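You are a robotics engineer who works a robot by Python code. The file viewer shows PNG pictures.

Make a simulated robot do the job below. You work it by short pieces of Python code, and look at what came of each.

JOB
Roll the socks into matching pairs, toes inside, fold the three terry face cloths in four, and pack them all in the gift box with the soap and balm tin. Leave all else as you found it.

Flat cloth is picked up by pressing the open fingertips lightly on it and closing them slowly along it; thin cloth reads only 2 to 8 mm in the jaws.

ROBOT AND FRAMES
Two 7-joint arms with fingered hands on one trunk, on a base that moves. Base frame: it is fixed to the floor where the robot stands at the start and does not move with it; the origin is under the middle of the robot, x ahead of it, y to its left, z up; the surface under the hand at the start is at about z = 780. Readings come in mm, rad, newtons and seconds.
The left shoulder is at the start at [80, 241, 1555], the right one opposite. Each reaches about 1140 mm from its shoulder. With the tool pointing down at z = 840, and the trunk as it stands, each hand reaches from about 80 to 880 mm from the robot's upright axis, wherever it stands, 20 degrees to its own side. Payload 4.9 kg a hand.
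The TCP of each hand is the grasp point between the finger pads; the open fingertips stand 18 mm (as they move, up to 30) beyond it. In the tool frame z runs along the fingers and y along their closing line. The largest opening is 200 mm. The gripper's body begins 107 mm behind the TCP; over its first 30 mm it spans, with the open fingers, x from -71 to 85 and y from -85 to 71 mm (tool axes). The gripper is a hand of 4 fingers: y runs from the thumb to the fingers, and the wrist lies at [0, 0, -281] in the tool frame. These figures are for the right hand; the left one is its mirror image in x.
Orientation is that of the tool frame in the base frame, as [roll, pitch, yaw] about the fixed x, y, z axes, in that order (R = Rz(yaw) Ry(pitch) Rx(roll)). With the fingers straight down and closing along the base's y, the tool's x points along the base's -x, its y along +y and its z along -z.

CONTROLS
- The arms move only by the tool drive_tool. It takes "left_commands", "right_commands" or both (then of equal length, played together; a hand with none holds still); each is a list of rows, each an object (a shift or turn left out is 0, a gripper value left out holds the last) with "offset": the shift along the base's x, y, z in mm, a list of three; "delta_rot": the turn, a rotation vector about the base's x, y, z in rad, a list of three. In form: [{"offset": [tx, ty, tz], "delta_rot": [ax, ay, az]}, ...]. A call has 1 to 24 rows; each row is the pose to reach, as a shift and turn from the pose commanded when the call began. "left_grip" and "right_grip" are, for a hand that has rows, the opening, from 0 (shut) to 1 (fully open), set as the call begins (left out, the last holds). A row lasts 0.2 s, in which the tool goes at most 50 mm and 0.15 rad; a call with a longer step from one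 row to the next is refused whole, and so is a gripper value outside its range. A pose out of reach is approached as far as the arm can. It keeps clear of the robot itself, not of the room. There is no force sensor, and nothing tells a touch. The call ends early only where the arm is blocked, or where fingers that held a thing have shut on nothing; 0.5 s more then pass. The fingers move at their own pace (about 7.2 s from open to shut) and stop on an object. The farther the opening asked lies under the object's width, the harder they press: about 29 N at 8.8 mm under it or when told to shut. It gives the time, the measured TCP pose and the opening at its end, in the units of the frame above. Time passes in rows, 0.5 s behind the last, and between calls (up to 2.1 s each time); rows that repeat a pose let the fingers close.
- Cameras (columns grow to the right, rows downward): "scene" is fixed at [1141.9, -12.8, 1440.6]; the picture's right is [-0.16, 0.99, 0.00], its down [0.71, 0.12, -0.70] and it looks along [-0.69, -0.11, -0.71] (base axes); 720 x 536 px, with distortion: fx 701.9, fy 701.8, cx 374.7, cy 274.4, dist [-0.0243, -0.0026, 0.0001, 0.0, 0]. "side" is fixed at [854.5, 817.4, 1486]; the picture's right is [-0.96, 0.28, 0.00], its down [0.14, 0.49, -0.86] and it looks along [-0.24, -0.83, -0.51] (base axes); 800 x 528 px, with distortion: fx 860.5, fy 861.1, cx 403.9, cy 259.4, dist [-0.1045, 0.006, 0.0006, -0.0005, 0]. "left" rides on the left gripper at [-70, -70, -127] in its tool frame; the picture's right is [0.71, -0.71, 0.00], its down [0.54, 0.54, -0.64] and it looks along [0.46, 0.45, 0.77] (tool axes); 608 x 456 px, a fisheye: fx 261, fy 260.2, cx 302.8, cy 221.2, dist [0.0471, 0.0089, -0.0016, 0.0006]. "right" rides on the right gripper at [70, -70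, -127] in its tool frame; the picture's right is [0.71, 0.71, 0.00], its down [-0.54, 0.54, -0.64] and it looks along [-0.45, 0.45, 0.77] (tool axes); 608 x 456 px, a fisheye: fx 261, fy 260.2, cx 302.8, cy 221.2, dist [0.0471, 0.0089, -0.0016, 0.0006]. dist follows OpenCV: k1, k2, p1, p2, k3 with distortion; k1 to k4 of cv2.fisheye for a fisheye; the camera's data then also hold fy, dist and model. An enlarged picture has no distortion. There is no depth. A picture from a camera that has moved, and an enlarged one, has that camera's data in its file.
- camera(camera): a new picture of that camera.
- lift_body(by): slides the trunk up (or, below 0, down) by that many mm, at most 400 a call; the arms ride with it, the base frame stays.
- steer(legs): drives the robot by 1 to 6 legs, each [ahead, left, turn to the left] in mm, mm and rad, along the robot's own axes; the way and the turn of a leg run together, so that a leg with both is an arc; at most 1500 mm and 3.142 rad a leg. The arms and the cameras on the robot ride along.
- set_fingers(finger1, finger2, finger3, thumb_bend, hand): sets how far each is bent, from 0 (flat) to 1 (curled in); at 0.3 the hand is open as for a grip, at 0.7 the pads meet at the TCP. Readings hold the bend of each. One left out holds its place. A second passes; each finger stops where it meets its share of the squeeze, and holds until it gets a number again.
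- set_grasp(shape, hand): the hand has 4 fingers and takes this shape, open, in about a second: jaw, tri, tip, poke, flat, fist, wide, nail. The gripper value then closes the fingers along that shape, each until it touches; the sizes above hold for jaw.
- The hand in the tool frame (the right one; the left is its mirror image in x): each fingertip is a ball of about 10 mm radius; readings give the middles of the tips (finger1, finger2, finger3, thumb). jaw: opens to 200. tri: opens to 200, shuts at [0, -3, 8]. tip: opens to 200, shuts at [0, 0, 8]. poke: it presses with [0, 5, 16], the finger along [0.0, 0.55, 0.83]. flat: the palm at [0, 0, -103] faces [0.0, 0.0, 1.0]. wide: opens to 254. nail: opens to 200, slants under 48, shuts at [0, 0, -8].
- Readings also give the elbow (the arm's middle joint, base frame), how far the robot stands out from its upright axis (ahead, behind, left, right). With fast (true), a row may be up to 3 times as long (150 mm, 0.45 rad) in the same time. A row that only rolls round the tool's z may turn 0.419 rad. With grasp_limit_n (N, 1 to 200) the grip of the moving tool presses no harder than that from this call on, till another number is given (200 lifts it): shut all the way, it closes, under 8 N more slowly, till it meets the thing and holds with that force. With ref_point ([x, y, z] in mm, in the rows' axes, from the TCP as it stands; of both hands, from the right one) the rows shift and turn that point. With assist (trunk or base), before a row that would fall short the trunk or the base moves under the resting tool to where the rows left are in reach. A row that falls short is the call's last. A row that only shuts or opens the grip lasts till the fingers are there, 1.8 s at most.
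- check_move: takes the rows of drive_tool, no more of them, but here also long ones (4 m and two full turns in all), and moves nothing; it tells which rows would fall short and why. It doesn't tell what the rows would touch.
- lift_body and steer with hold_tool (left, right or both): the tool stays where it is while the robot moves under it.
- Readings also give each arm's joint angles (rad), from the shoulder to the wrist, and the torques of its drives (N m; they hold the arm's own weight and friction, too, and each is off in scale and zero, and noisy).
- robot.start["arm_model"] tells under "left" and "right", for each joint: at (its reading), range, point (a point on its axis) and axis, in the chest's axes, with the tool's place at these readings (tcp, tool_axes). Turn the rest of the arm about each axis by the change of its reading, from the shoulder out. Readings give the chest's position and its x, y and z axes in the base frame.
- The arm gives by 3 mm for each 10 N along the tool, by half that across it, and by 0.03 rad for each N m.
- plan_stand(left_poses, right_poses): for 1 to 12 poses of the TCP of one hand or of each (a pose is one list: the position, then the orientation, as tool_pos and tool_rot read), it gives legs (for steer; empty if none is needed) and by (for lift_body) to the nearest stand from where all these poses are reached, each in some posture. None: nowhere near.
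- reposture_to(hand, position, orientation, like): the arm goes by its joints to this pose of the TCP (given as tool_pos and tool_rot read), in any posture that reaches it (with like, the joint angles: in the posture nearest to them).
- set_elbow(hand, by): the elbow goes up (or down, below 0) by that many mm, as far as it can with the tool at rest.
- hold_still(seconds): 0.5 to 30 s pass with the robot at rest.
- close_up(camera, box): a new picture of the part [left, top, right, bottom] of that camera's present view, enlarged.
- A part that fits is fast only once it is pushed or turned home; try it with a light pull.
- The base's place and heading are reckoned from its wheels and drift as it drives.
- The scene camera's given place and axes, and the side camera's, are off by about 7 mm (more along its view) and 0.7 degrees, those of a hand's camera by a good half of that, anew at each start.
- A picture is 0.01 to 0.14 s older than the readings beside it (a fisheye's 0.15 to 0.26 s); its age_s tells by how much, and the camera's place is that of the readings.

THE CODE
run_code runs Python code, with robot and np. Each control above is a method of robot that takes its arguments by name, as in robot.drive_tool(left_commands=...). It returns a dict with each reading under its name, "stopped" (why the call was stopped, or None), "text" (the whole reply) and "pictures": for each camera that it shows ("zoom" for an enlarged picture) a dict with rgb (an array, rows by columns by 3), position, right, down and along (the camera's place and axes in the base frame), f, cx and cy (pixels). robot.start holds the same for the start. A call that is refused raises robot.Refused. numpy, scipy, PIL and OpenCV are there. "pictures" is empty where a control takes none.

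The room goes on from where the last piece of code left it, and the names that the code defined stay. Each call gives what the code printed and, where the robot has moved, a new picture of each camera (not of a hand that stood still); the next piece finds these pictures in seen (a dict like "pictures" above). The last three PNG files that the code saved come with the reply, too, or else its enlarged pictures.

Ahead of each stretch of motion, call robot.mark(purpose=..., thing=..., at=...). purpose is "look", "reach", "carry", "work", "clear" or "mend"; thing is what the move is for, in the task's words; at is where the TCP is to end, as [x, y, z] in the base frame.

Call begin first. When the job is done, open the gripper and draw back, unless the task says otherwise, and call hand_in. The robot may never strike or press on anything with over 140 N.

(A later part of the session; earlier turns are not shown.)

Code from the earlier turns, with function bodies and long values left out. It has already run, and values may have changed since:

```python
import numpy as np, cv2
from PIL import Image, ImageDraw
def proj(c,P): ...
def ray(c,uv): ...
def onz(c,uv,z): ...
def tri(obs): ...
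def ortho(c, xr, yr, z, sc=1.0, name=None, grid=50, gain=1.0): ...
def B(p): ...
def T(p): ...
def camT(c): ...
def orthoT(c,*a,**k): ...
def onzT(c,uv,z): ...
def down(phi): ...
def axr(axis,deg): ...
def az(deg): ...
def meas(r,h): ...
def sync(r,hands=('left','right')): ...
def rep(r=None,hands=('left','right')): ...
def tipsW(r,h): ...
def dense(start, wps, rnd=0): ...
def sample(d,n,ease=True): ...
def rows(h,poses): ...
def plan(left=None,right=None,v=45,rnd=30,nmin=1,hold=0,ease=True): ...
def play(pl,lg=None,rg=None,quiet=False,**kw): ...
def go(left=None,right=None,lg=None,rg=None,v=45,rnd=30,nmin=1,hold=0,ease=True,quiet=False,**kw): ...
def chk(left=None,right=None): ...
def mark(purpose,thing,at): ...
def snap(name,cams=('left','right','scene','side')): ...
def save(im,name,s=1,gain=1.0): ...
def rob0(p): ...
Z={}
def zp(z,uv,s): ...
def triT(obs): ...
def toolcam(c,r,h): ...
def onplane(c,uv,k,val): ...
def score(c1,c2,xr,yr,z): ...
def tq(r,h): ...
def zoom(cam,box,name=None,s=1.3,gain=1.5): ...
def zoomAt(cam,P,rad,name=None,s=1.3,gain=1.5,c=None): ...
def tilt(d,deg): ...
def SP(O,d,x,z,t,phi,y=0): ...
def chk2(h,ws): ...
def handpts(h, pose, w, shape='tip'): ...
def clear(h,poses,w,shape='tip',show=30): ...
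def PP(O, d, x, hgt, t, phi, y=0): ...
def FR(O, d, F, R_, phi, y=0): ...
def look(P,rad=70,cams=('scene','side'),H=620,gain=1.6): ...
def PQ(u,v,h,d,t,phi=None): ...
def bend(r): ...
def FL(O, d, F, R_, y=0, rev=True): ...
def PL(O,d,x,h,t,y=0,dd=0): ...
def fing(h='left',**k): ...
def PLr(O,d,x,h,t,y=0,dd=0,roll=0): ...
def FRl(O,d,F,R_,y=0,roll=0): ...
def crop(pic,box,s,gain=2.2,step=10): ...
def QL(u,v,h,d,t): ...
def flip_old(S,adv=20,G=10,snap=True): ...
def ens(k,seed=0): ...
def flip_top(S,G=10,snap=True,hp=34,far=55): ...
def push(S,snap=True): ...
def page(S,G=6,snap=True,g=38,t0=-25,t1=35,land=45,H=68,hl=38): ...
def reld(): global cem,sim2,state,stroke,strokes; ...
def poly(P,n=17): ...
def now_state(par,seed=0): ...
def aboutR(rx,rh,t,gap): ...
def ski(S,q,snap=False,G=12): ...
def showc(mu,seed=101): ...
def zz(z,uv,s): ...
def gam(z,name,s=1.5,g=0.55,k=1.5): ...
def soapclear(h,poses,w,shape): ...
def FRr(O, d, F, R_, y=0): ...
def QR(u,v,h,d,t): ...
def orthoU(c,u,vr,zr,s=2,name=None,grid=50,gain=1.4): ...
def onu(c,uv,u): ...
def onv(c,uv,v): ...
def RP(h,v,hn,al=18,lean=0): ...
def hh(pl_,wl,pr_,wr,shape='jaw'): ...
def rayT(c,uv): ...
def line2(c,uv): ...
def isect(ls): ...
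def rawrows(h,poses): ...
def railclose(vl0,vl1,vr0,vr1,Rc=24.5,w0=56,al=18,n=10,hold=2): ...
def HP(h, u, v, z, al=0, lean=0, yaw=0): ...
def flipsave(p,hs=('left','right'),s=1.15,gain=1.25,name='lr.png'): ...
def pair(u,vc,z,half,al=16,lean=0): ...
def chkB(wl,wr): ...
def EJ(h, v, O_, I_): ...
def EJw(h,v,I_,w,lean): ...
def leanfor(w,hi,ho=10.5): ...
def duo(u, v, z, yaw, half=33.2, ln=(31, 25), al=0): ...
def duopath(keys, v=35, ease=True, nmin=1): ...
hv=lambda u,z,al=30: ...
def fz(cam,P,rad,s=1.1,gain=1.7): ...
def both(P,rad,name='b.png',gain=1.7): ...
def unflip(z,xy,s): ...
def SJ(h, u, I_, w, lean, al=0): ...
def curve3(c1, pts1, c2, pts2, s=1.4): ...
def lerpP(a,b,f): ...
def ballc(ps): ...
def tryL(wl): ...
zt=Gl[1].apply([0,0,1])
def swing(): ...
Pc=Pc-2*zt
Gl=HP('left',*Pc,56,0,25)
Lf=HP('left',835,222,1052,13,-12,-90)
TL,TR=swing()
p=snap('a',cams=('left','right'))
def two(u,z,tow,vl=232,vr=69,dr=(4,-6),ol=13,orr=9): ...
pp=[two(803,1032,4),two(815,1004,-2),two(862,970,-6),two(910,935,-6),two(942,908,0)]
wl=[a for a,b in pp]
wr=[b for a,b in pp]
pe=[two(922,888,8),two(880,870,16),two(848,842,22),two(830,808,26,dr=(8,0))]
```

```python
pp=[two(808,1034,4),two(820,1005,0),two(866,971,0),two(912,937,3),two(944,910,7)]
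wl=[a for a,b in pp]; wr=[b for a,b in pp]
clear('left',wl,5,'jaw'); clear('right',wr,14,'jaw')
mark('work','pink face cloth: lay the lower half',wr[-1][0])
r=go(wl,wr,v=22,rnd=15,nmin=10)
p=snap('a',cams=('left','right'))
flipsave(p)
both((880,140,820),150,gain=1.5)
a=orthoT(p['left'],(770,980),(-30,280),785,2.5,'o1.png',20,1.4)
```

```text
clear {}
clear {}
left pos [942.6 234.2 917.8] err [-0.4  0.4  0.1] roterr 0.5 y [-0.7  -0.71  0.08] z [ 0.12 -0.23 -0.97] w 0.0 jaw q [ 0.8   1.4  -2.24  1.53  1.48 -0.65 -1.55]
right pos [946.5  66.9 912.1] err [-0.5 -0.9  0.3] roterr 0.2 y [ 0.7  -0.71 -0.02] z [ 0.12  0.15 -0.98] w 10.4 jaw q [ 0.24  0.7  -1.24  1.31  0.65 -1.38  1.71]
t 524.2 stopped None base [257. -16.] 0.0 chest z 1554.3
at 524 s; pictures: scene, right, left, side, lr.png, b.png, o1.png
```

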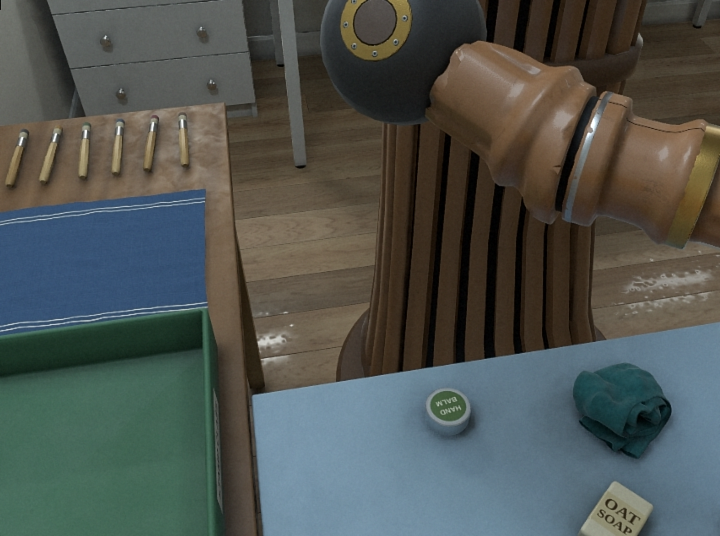

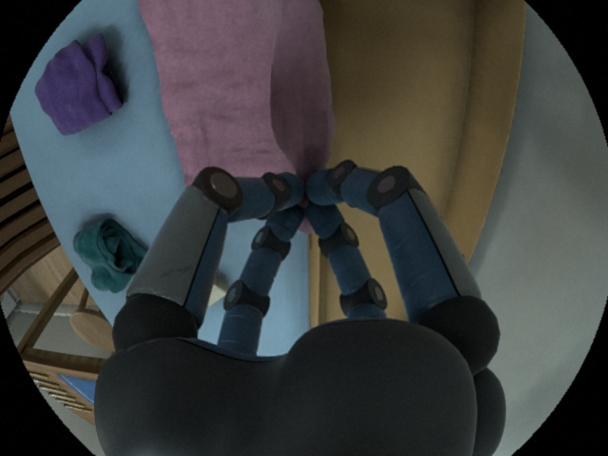

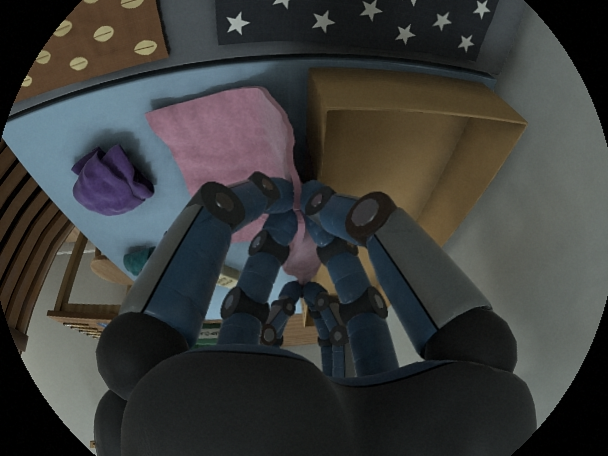

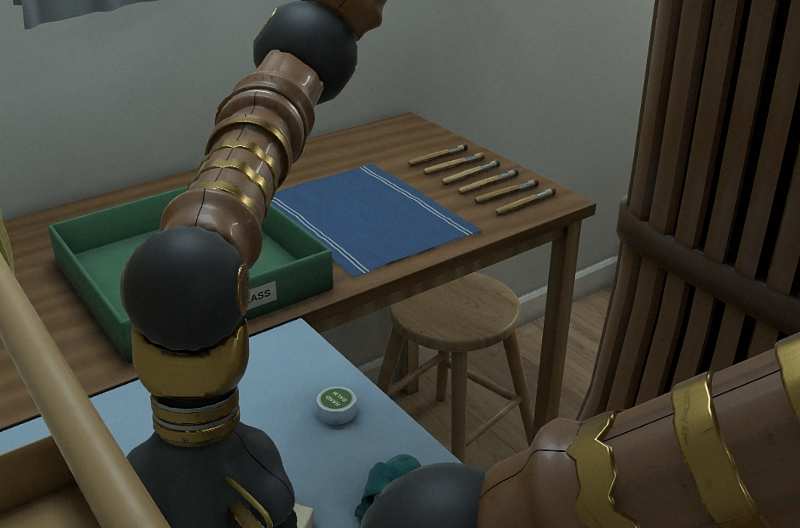

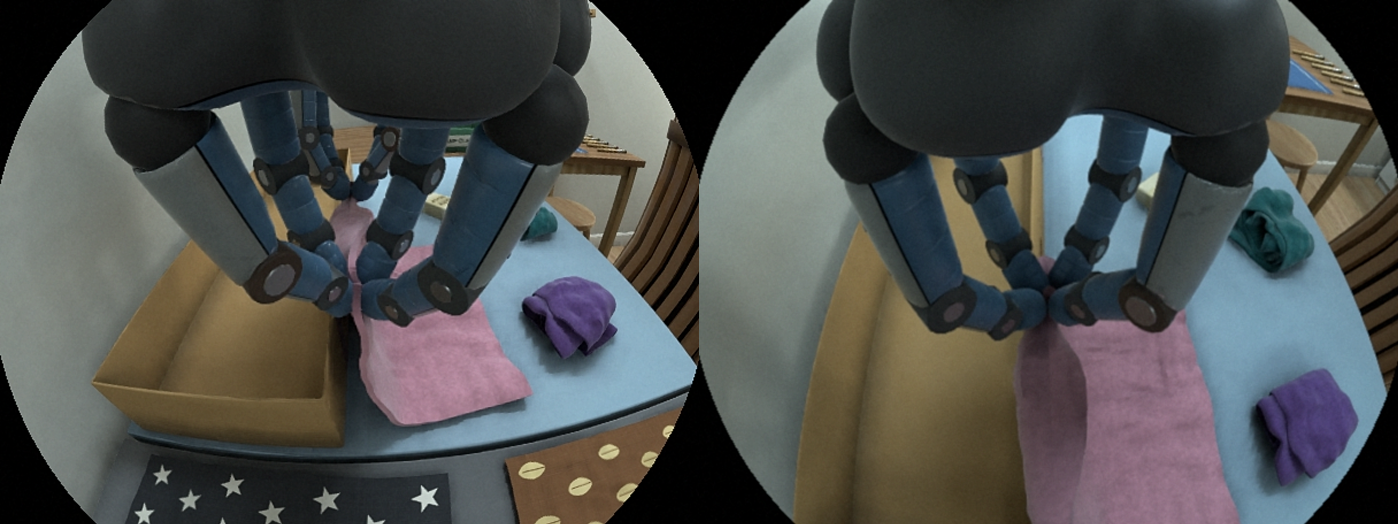

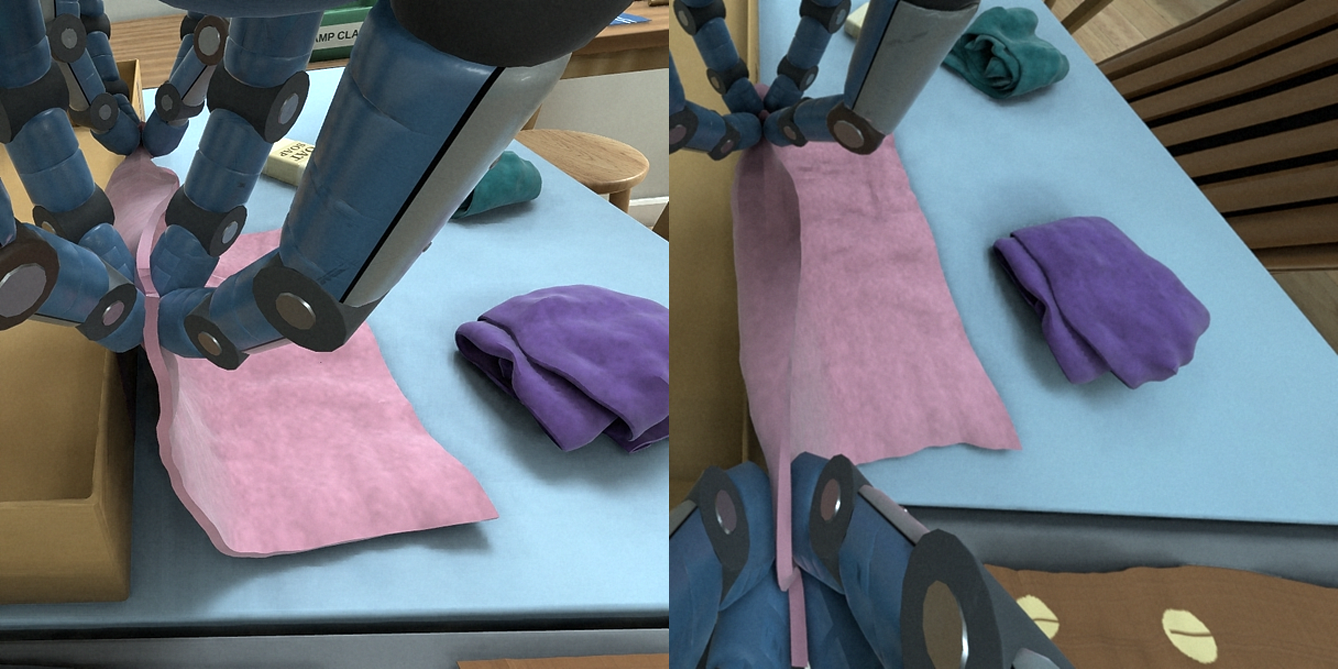

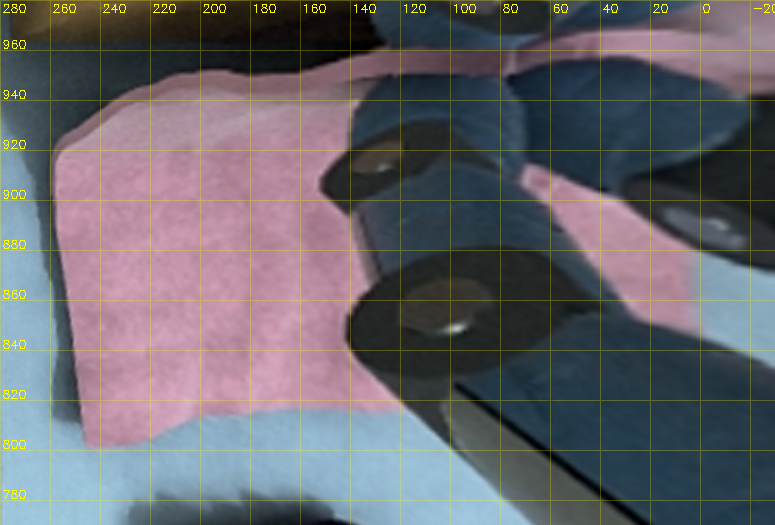

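```python
a=orthoT(p['right'],(770,980),(-30,280),785,2.5,'o2.png',20,1.4)
pe=[two(925,890,9),two(888,872,13),two(856,846,17,dr=(6,-4)),two(837,822,19,dr=(8,-1))]
wl=[a for a,b in pe]; wr=[b for a,b in pe]
clear('left',wl,5,'jaw'); clear('right',wr,14,'jaw')
mark('work','pink face cloth: fold it in half',wr[-1][0])
r=go(wl,wr,v=20,rnd=15,nmin=8)
p=snap('a',cams=('left','right'))
flipsave(p)
both((860,140,800),130,gain=1.5)
```

```text
clear {'purple': (17.0, 3, 1), 'table': (26.7, 3, 2)}
clear {'boxF': (22.9, 0, 1), 'purple': (28.5, 3, 3), 'table': (24.8, 3, 2)}
left pos [833.6 233.7 829.3] err [-0.8  0.  -0.1] roterr 0.3 y [-0.67 -0.74 -0.06] z [ 0.33 -0.22 -0.92] w 0.0 jaw q [ 1.1   1.13 -2.34  1.74  0.6  -0.64 -1.09]
right pos [841.8  66.7 828.1] err [-0.6 -1.2 -0.4] roterr 0.3 y [ 0.67 -0.73  0.12] z [ 0.33  0.14 -0.93] w 10.4 jaw q [ 0.53  0.38 -1.52  1.52  0.18 -1.24  1.82]
t 526.6 stopped None base [257. -16.] 0.0 chest z 1554.9
at 527 s; pictures: scene, right, left, side, o2.png, lr.png, b.png
```

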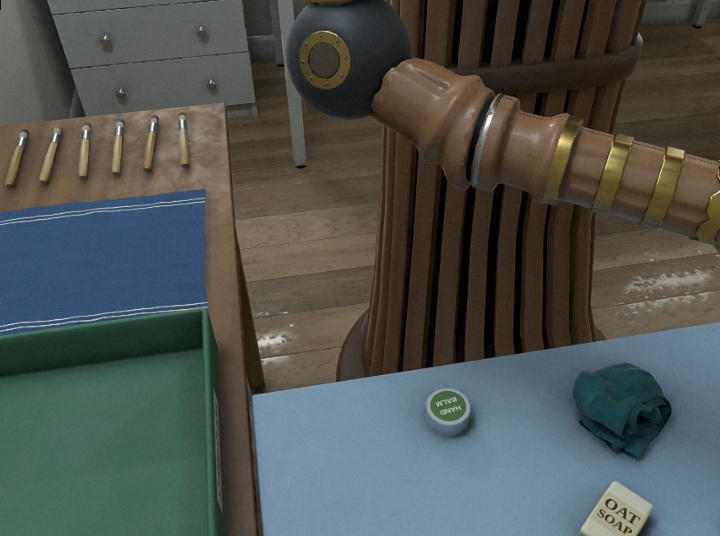

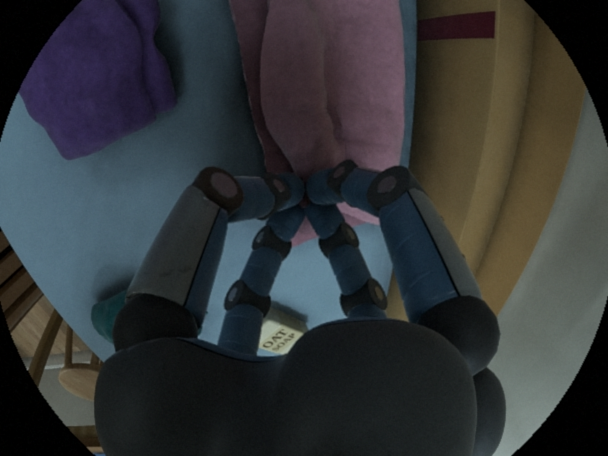

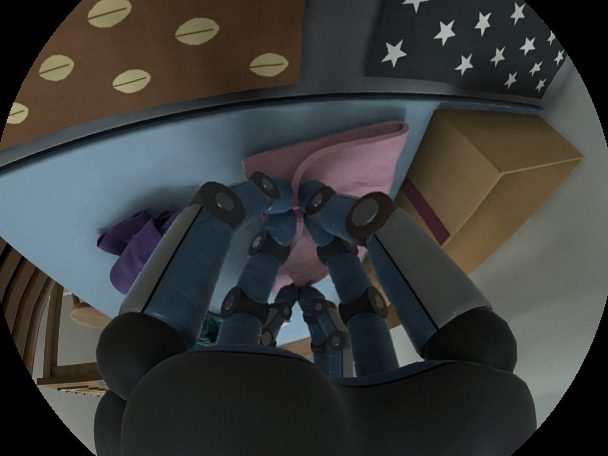

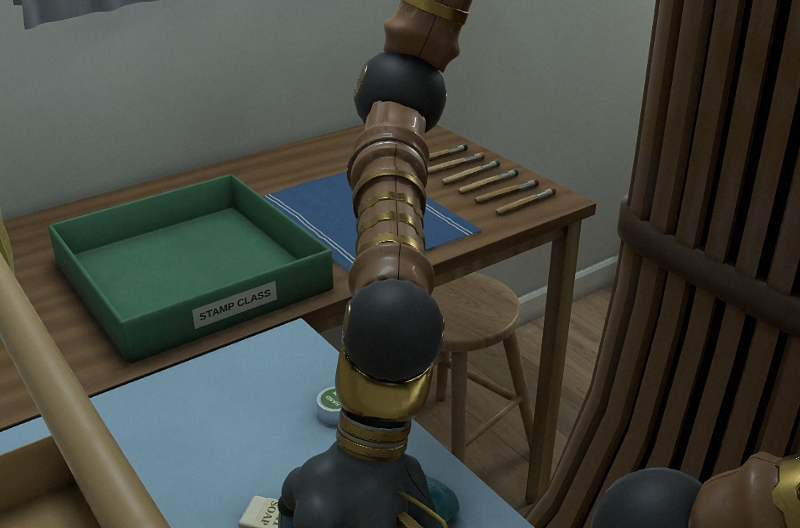

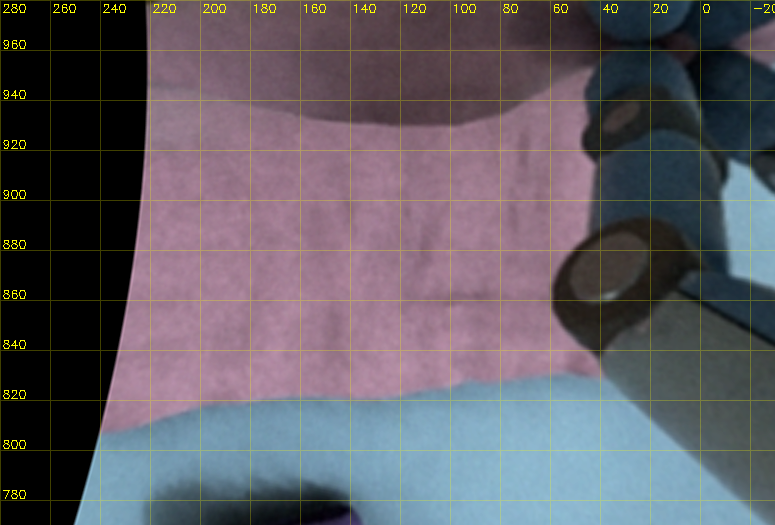

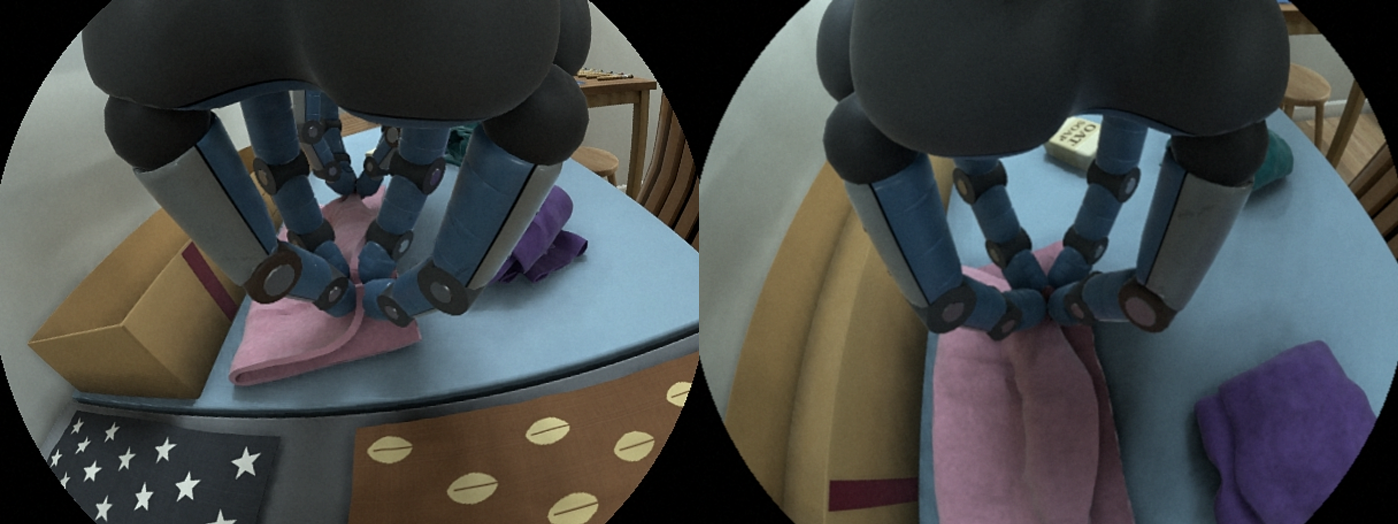

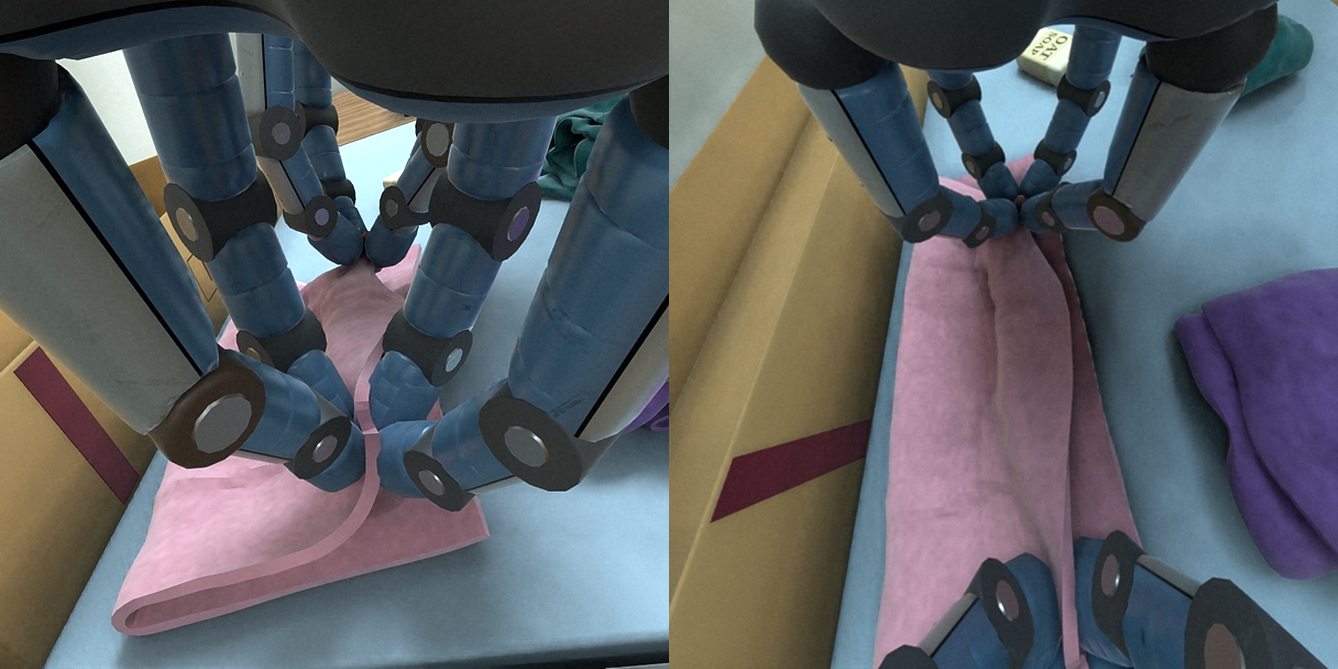

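```python
zl=Z['left']
def flipxy(z,xy,s=1.1): return unflip(z,xy,s)
vv=252
prof=[(488,538),(300,588),(130,630),(118,615),(150,592),(240,578),(310,556),(350,525),(372,480),(370,435)]
pts=np.array([onv(zl,flipxy(zl,q),vv) for q in prof]); print(pts.round())
print(np.array([onzT(zl,flipxy(zl,q),785) for q in prof[:3]]).round())
a=orthoT(p['right'],(790,980),(-30,230),788,3,'o2.png',20,1.6)
z=zoomAt('right',(860,30,795),60); Image.fromarray(np.clip(z['rgb'][::-1,::-1]*1.8,0,255).astype(np.uint8)).save('rz.png')
z=zoomAt('side',(870,20,800),90,'sz.png',1.2,1.6)
```

```text
[[805. 252. 791.]
 [869. 252. 780.]
 [943. 252. 769.]
 [942. 252. 779.]
 [922. 252. 789.]
 [887. 252. 789.]
 [860. 252. 795.]
 [843. 252. 806.]
 [831. 252. 822.]
 [827. 252. 837.]]
[[806. 247. 785.]
 [866. 256. 785.]
 [928. 263. 785.]]
Traceback (most recent call last):
  File "code224", line 9, in <module>
    z=zoomAt('side',(870,20,800),90,'sz.png',1.2,1.6)
  File "code17", line 8, in zoomAt
    return zoom(cam,[max(0,uv[0]-k),max(0,uv[1]-k),min(W,uv[0]+k),min(H,uv[1]+k)],name,s,gain)
  File "code17", line 3, in zoom
    z=robot.close_up(camera=cam,box=[int(b) for b in box])['pictures']['zoom']
      ~~~~~~~~~~~~~~^^^^^^^^^^^^^^^^^^^^^^^^^^^^^^^^^^^^^^
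Refused: 535 is not a number from 0 to 528
at 527 s; pictures: o2.png, rz.png
```

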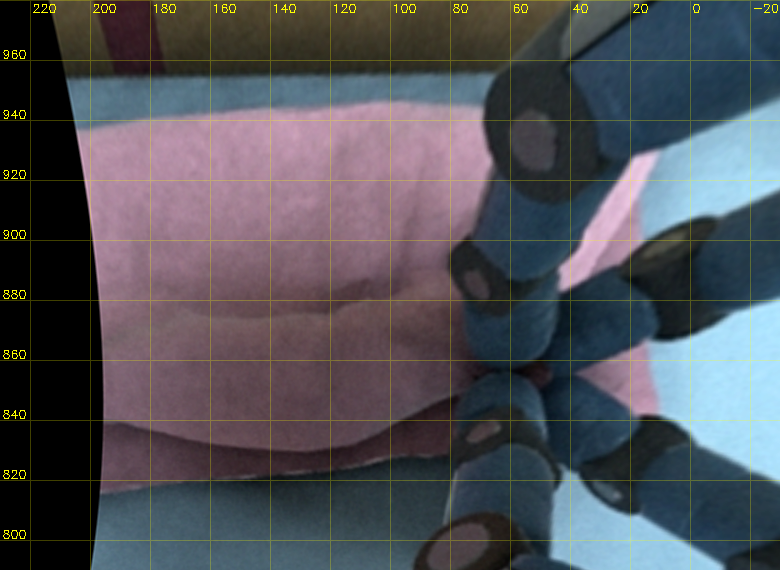

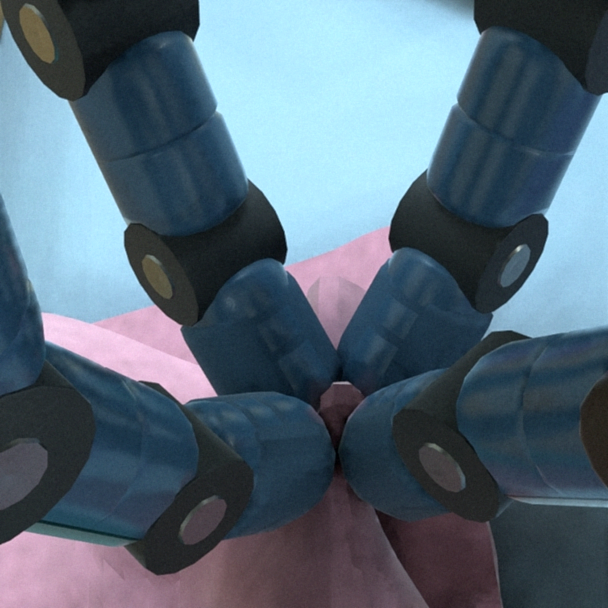

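```python
pe=[two(834,813,19,dr=(12,0)),two(832,807,18,dr=(16,0))]
wl=[a for a,b in pe]; wr=[b for a,b in pe]
clear('left',wl,5,'jaw'); clear('right',wr,14,'jaw')
rel=[two(831,807,15,dr=(15,0)),two(829,811,12,dr=(14,0)),two(827,850,8,dr=(14,0))]
clear('left',[a for a,b in rel],[25,42,45],'jaw'); clear('right',[b for a,b in rel],45,'jaw'); print([hh(a,45,b,45) for a,b in rel])
mark('work','pink face cloth: fold it in half',wr[-1][0])
r=go(wl,wr,v=8,nmin=3)
mark('clear','pink face cloth: let go',rel[-1][1][0])
L=[lerpP(wl[-1],rel[0][0],f) for f in (.33,.66,1)]+[lerpP(rel[0][0],rel[1][0],f) for f in (.33,.66,1)]+[lerpP(rel[1][0],rel[2][0],f) for f in (.2,.55,1)]
R_=[lerpP(wr[-1],rel[0][1],f) for f in (.33,.66,1)]+[lerpP(rel[0][1],rel[1][1],f) for f in (.33,.66,1)]+[lerpP(rel[1][1],rel[2][1],f) for f in (.2,.55,1)]
r=play({'left':L,'right':R_},lg=50/200,rg=56/200)
p=snap('a',cams=('left','right'))
both((870,140,800),130,gain=1.5)
a=orthoT(p['right'],(790,980),(-30,230),792,3,'o2.png',20,1.6)
```

```text
clear {'purple': (3.9, 1, 1), 'table': (11.9, 1, 2)}
clear {'purple': (21.7, 1, 3), 'table': (11.0, 1, 2)}
clear {'purple': (0.3, 1, 1), 'table': (8.9, 0, 2)}
clear {'purple': (15.0, 0, 3), 'table': (7.0, 0, 2)}
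[36.8, 37.6, 38.1]
left pos [829.6 233.5 814.6] err [ 0.  -0.2  0.2] roterr 0.3 y [-0.67 -0.74 -0.05] z [ 0.31 -0.22 -0.93] w 0.0 jaw q [ 1.09  1.11 -2.35  1.7   0.62 -0.63 -1.1 ]
right pos [844.8  66.9 814.8] err [-0.7 -0.9  0.3] roterr 0.3 y [ 0.67 -0.73  0.11] z [ 0.31  0.14 -0.94] w 10.4 jaw q [ 0.49  0.4  -1.5   1.47  0.21 -1.21  1.83]
t 527.8 stopped None base [257. -16.] 0.0 chest z 1555.5
left pos [825.7 233.7 858.5] err [-0.2 -0.1  0.8] roterr 0.4 y [-0.7  -0.71  0.06] z [ 0.14 -0.23 -0.96] w 51.0 jaw q [ 1.    1.25 -2.31  1.74  1.02 -0.68 -1.28]
right pos [838.5  66.8 858. ] err [-1.4 -1.   0.2] roterr 0.3 y [ 0.7  -0.71 -0.01] z [ 0.14  0.15 -0.98] w 56.3 jaw q [ 0.42  0.48 -1.4   1.51  0.44 -1.39  1.77]
t 530.1 stopped None base [256. -16.] 0.0 chest z 1555.0
at 530 s; pictures: scene, right, left, side, b.png, o2.png
```

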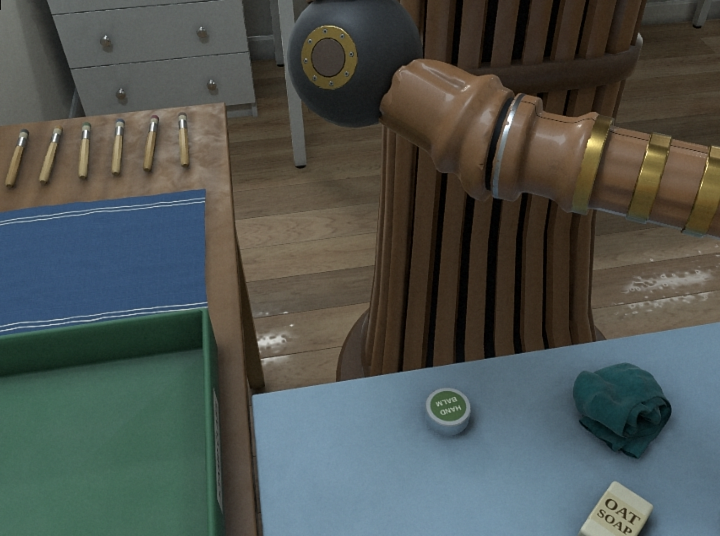

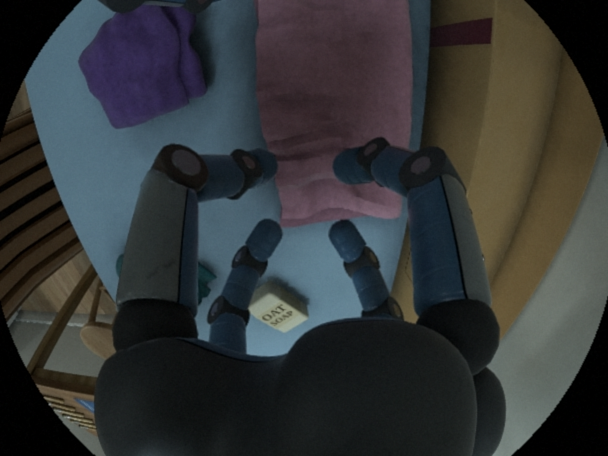

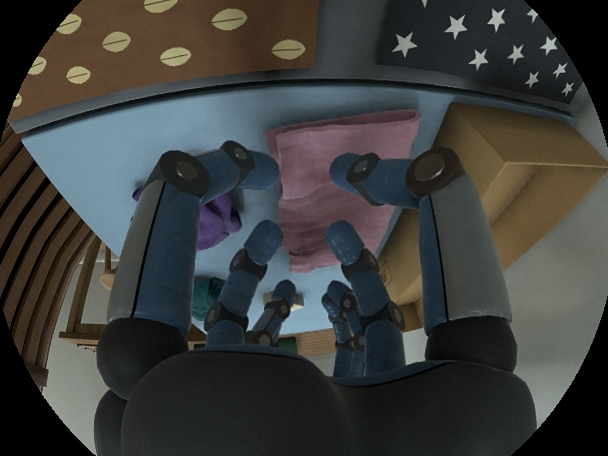

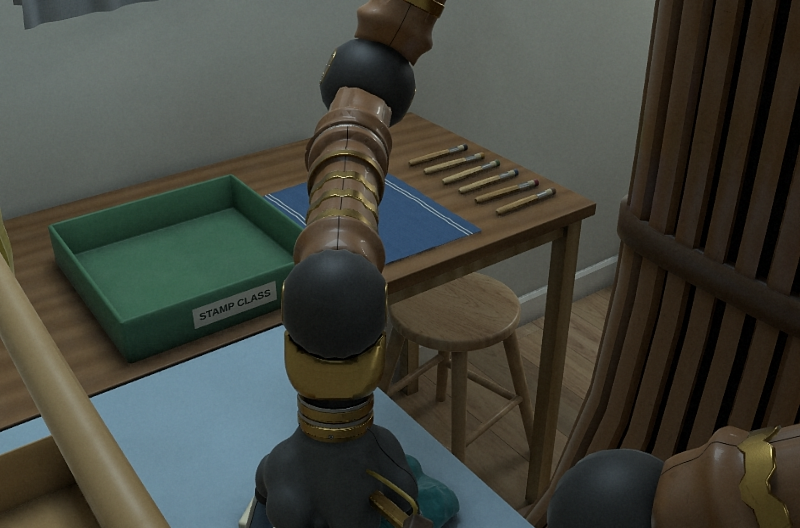

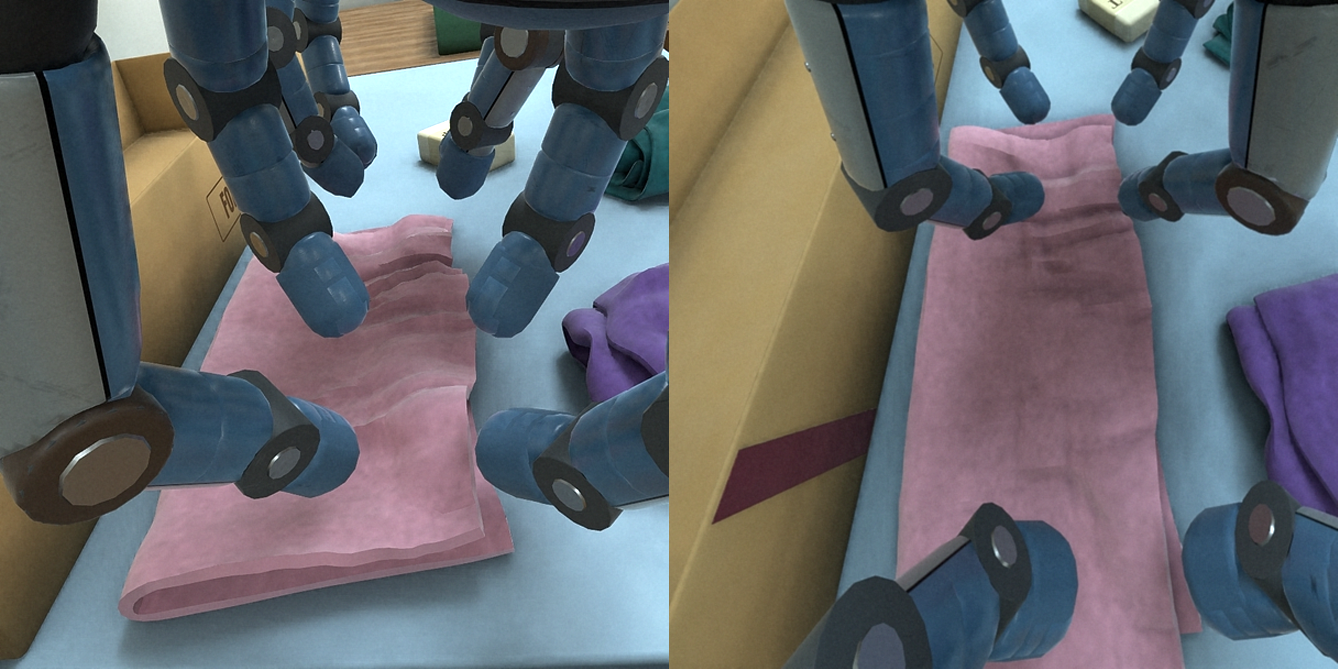

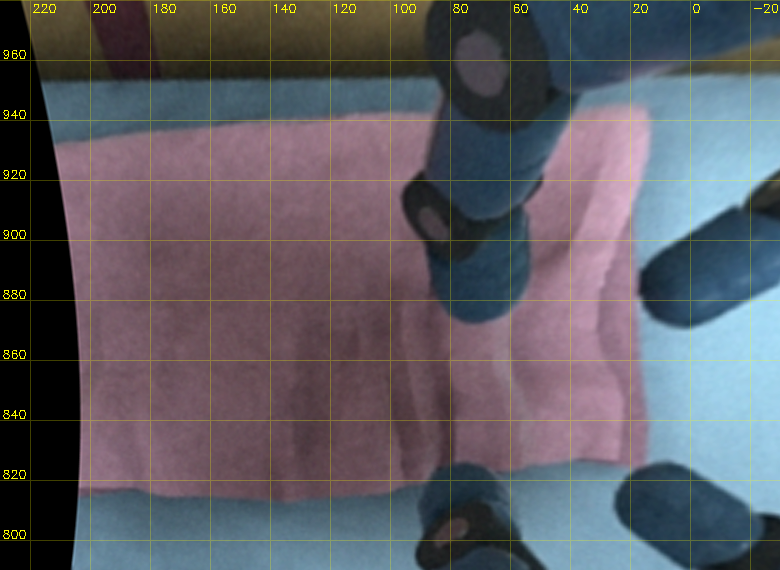

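```python
def PT(h,O,d,x,hc,t,camside):
    # page-turn pose: ball-plane centre x along heading d from O, height hc, wrist leaning t toward d; camera on azimuth d+camside
    c=np.r_[np.array(O,float)+x*az(d)[:2],780+hc]; cam=d+camside-180
    R_=tilt(d,t)*down(cam+(45 if h=='right' else -45))
    return (c-8*R_.apply([0,0,1]),R_)
def PTw(h,O,d,xi,hi,w,ho,camside):
    a=(w/2+10)/2**.5; t=leanfor(w,hi,ho)
    return PT(h,O,d,xi-a*np.cos(np.radians(t)),hi-a*np.sin(np.radians(t)),-t,camside)
O=(881,18); d=93
S0=PTw('left',O,d,38,22,56,11.5,90); Sup=PT('left',O,d,14,75,-10,90)
wl=[HP('left',840,180,890,5,-5,-55),HP('left',868,70,885,2,-8,-10),Sup,S0]
wr=[HP('right',835,0,930,0,6,-75),HP('right',840,-140,1060,5,3,-30),HP('right',850,-240,1160,10,0,0)]
pl=plan(wl[:3],wr,v=35,rnd=40,nmin=12); print(len(pl['left']),min(hh(a,56,b,56) for a,b in zip(pl['left'],pl['right'])))
clear('left',pl['left']+[S0],56,'jaw'); clear('right',pl['right'],56,'jaw'); print(soapclear('left',[S0],56,'jaw'))
chkB(pl['left']+[S0],pl['right']+[wr[-1]])
```

```text
17 45.1
clear {'boxF': (17.0, 17, 1), 'purple': (26.6, 1, 2), 'table': (1.0, 17, 1)}
clear {}
33.7
['every row is in reach']
at 530 s; pictures: scene, side
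```

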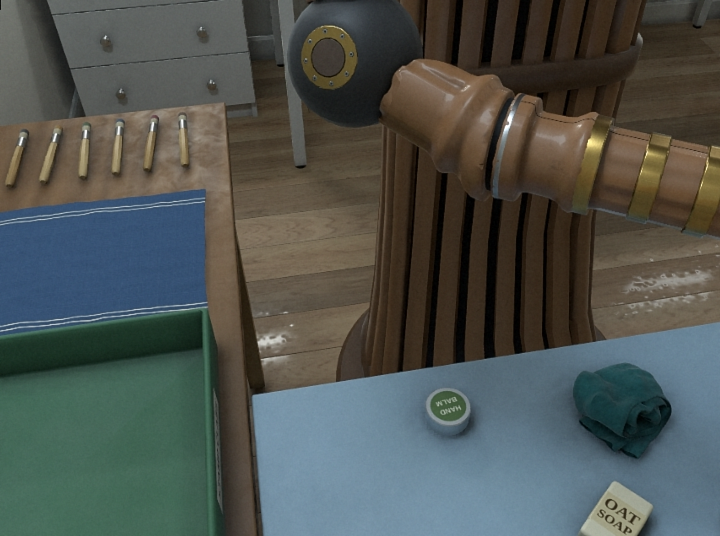

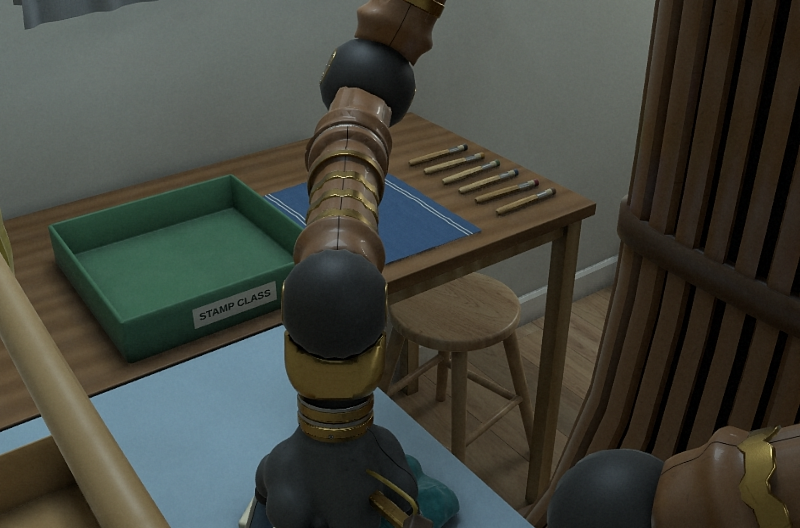

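```python
mark('reach','pink face cloth: end of the strip',S0[0])
r=play(pl,lg=56/200)
p=snap('a',cams=('left','right'))
a=orthoT(p['left'],(780,970),(-30,290),790,3,'o1.png',20,1.4)
z=zoomAt('left',(880,25,790),85); Image.fromarray(np.clip(cv2.resize(z['rgb'][::-1,::-1],None,fx=1.3,fy=1.3)*1.5,0,255).astype(np.uint8)).save('lz.png')
```

```text
left pos [880.3  30.2 863.3] err [-0.  -0.4  0.4] roterr 0.1 y [ 0.74 -0.66 -0.12] z [-0.01  0.17 -0.99] w 56.6 jaw q [ 0.4   0.86 -1.68  1.35  0.81 -1.5   0.35]
right pos [ 847.4 -240.9 1167.9] err [-1.2 -0.9  0. ] roterr 0.3 y [0.7  0.7  0.13] z [ 0.17  0.   -0.98] w 56.3 jaw q [ 1.04  1.13 -1.58  2.19  1.04 -1.72  0.3 ]
t 534.7 stopped None base [256. -16.] 0.0 chest z 1554.8
at 535 s; pictures: scene, right, left, side, o1.png, lz.png
```

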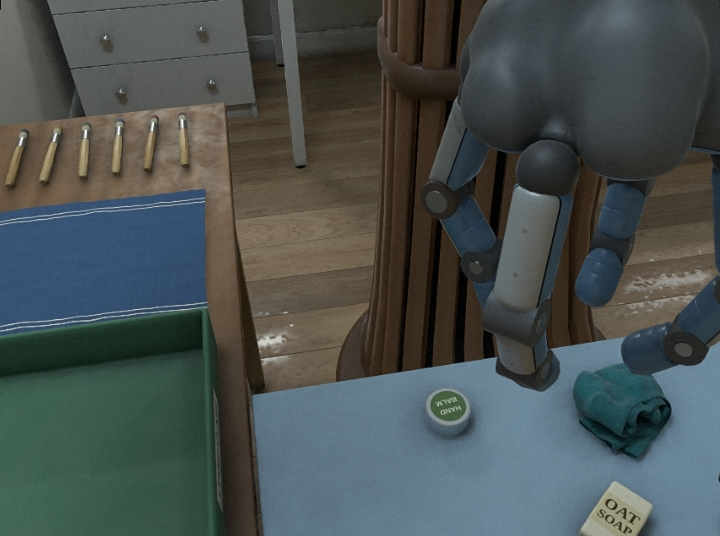

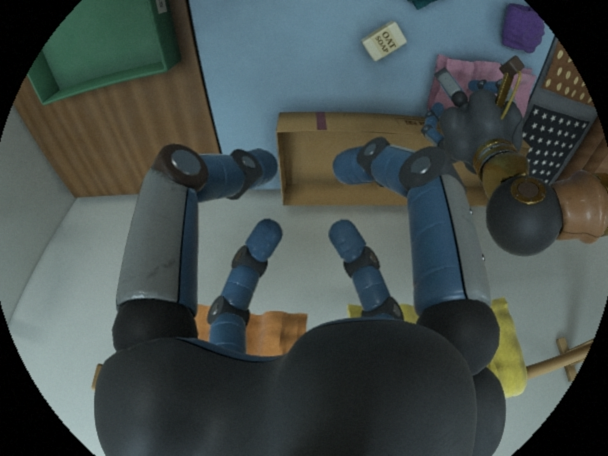

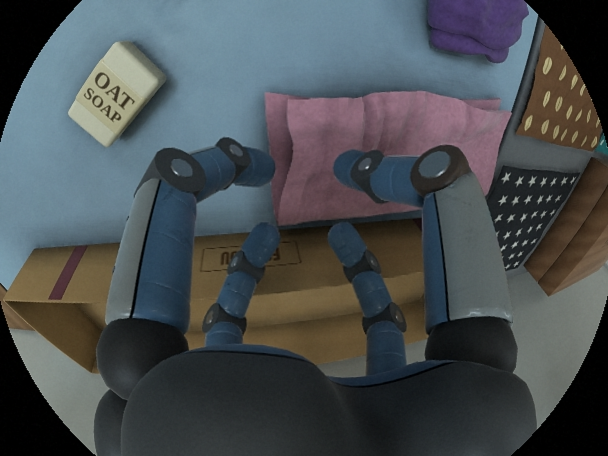

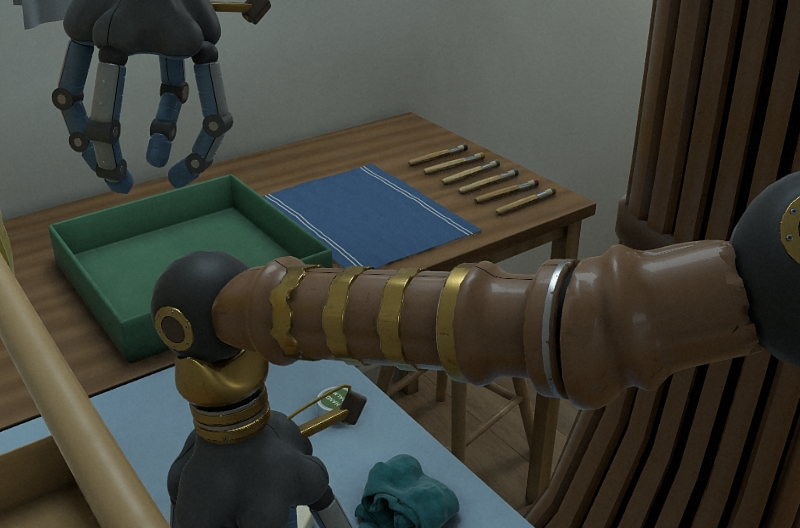

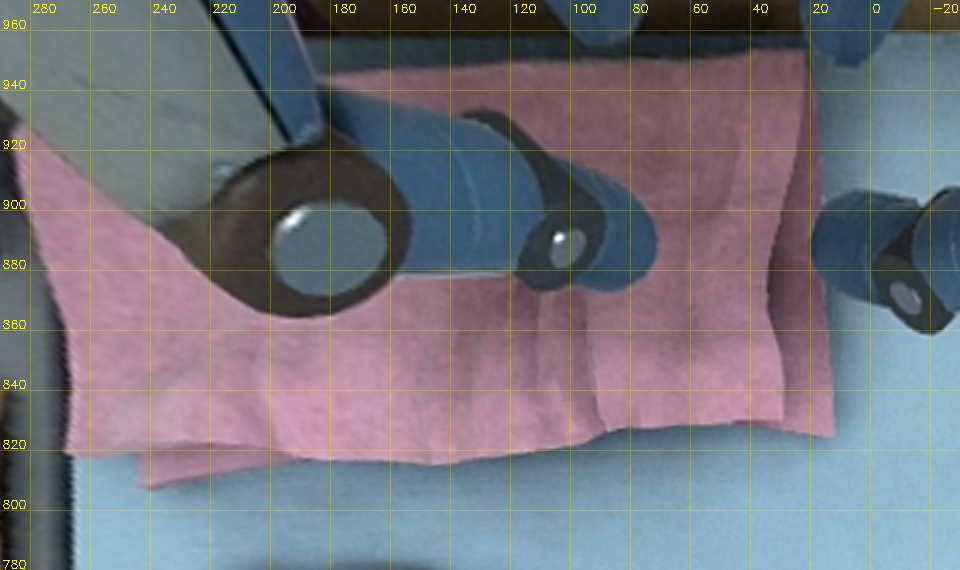

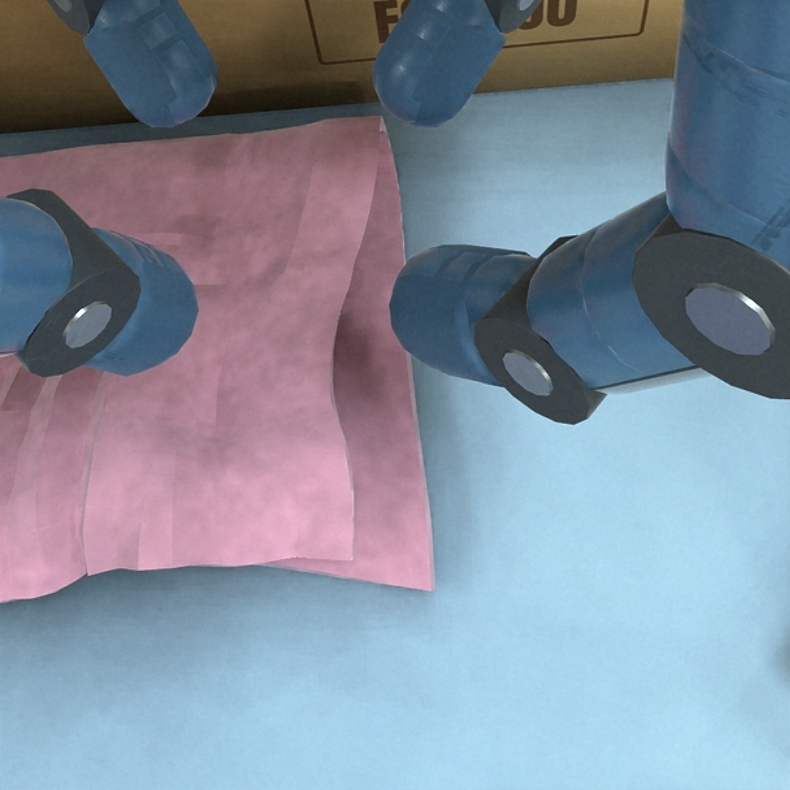

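```python
O=(883,15); d=93
S0=PTw('left',O,d,41,22,56,11.5,90)
seq=[(52,19),(47,18),(41,17.5),(36,17.5),(30,17.5),(25,17.5),(19,17.7),(14,18),(10,18.3),(10,18.3),(10,18.3),(10,18.3)]
CL=[PTw('left',O,d,42,hi,w,10.6,90) for w,hi in seq]
clear('left',[S0]+CL,[56]+[s[0] for s in seq],'jaw')
r=go([S0],None,v=16,nmin=5)
mark('work','pink face cloth: pinch the end',CL[-1][0])
r=play({'left':CL},lg=0,grasp_limit_n=10)
print(tipsW(r,'left'))
def one(cam,P,rad,name='z.png',s=1.3,gain=1.5):
    z=zoomAt(cam,P,rad); Z[cam]=z; Image.fromarray(np.clip(cv2.resize(z['rgb'][::-1,::-1],None,fx=s,fy=s,interpolation=cv2.INTER_CUBIC)*gain,0,255).astype(np.uint8)).save(name); return z
z=one('left',(875,50,790),80,'lz.png'); z=one('right',(880,50,790),90,'rz.png')
```

```text
clear {'boxF': (15.1, 0, 1), 'table': (0.1, 7, 1)}
left pos [881.9  27.8 804.9] err [-0.4 -0.3  0.3] roterr 0.2 y [ 0.74 -0.66 -0.14] z [-0.01  0.19 -0.98] w 56.7 jaw q [ 0.31  0.82 -1.68  1.17  0.79 -1.4   0.32]
t 536.1 stopped None base [257. -16.] 0.0 chest z 1555.3
left pos [880.5  43.4 803.1] err [-0.9 -0.8  1.2] roterr 0.0 y [ 0.74 -0.62 -0.26] z [-0.02  0.36 -0.93] w 5.6 jaw q [ 0.19  0.84 -1.68  1.06  0.77 -1.49  0.35]
t 538.8 stopped None base [257. -16.] 0.002 chest z 1555.3
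[[873.9  36.3 792.4]
 [886.8  39.5 791.7]
 [890.8  56.9 800.3]
 [870.4  54.8 798.4]]
at 539 s; pictures: scene, left, side, lz.png, rz.png
```

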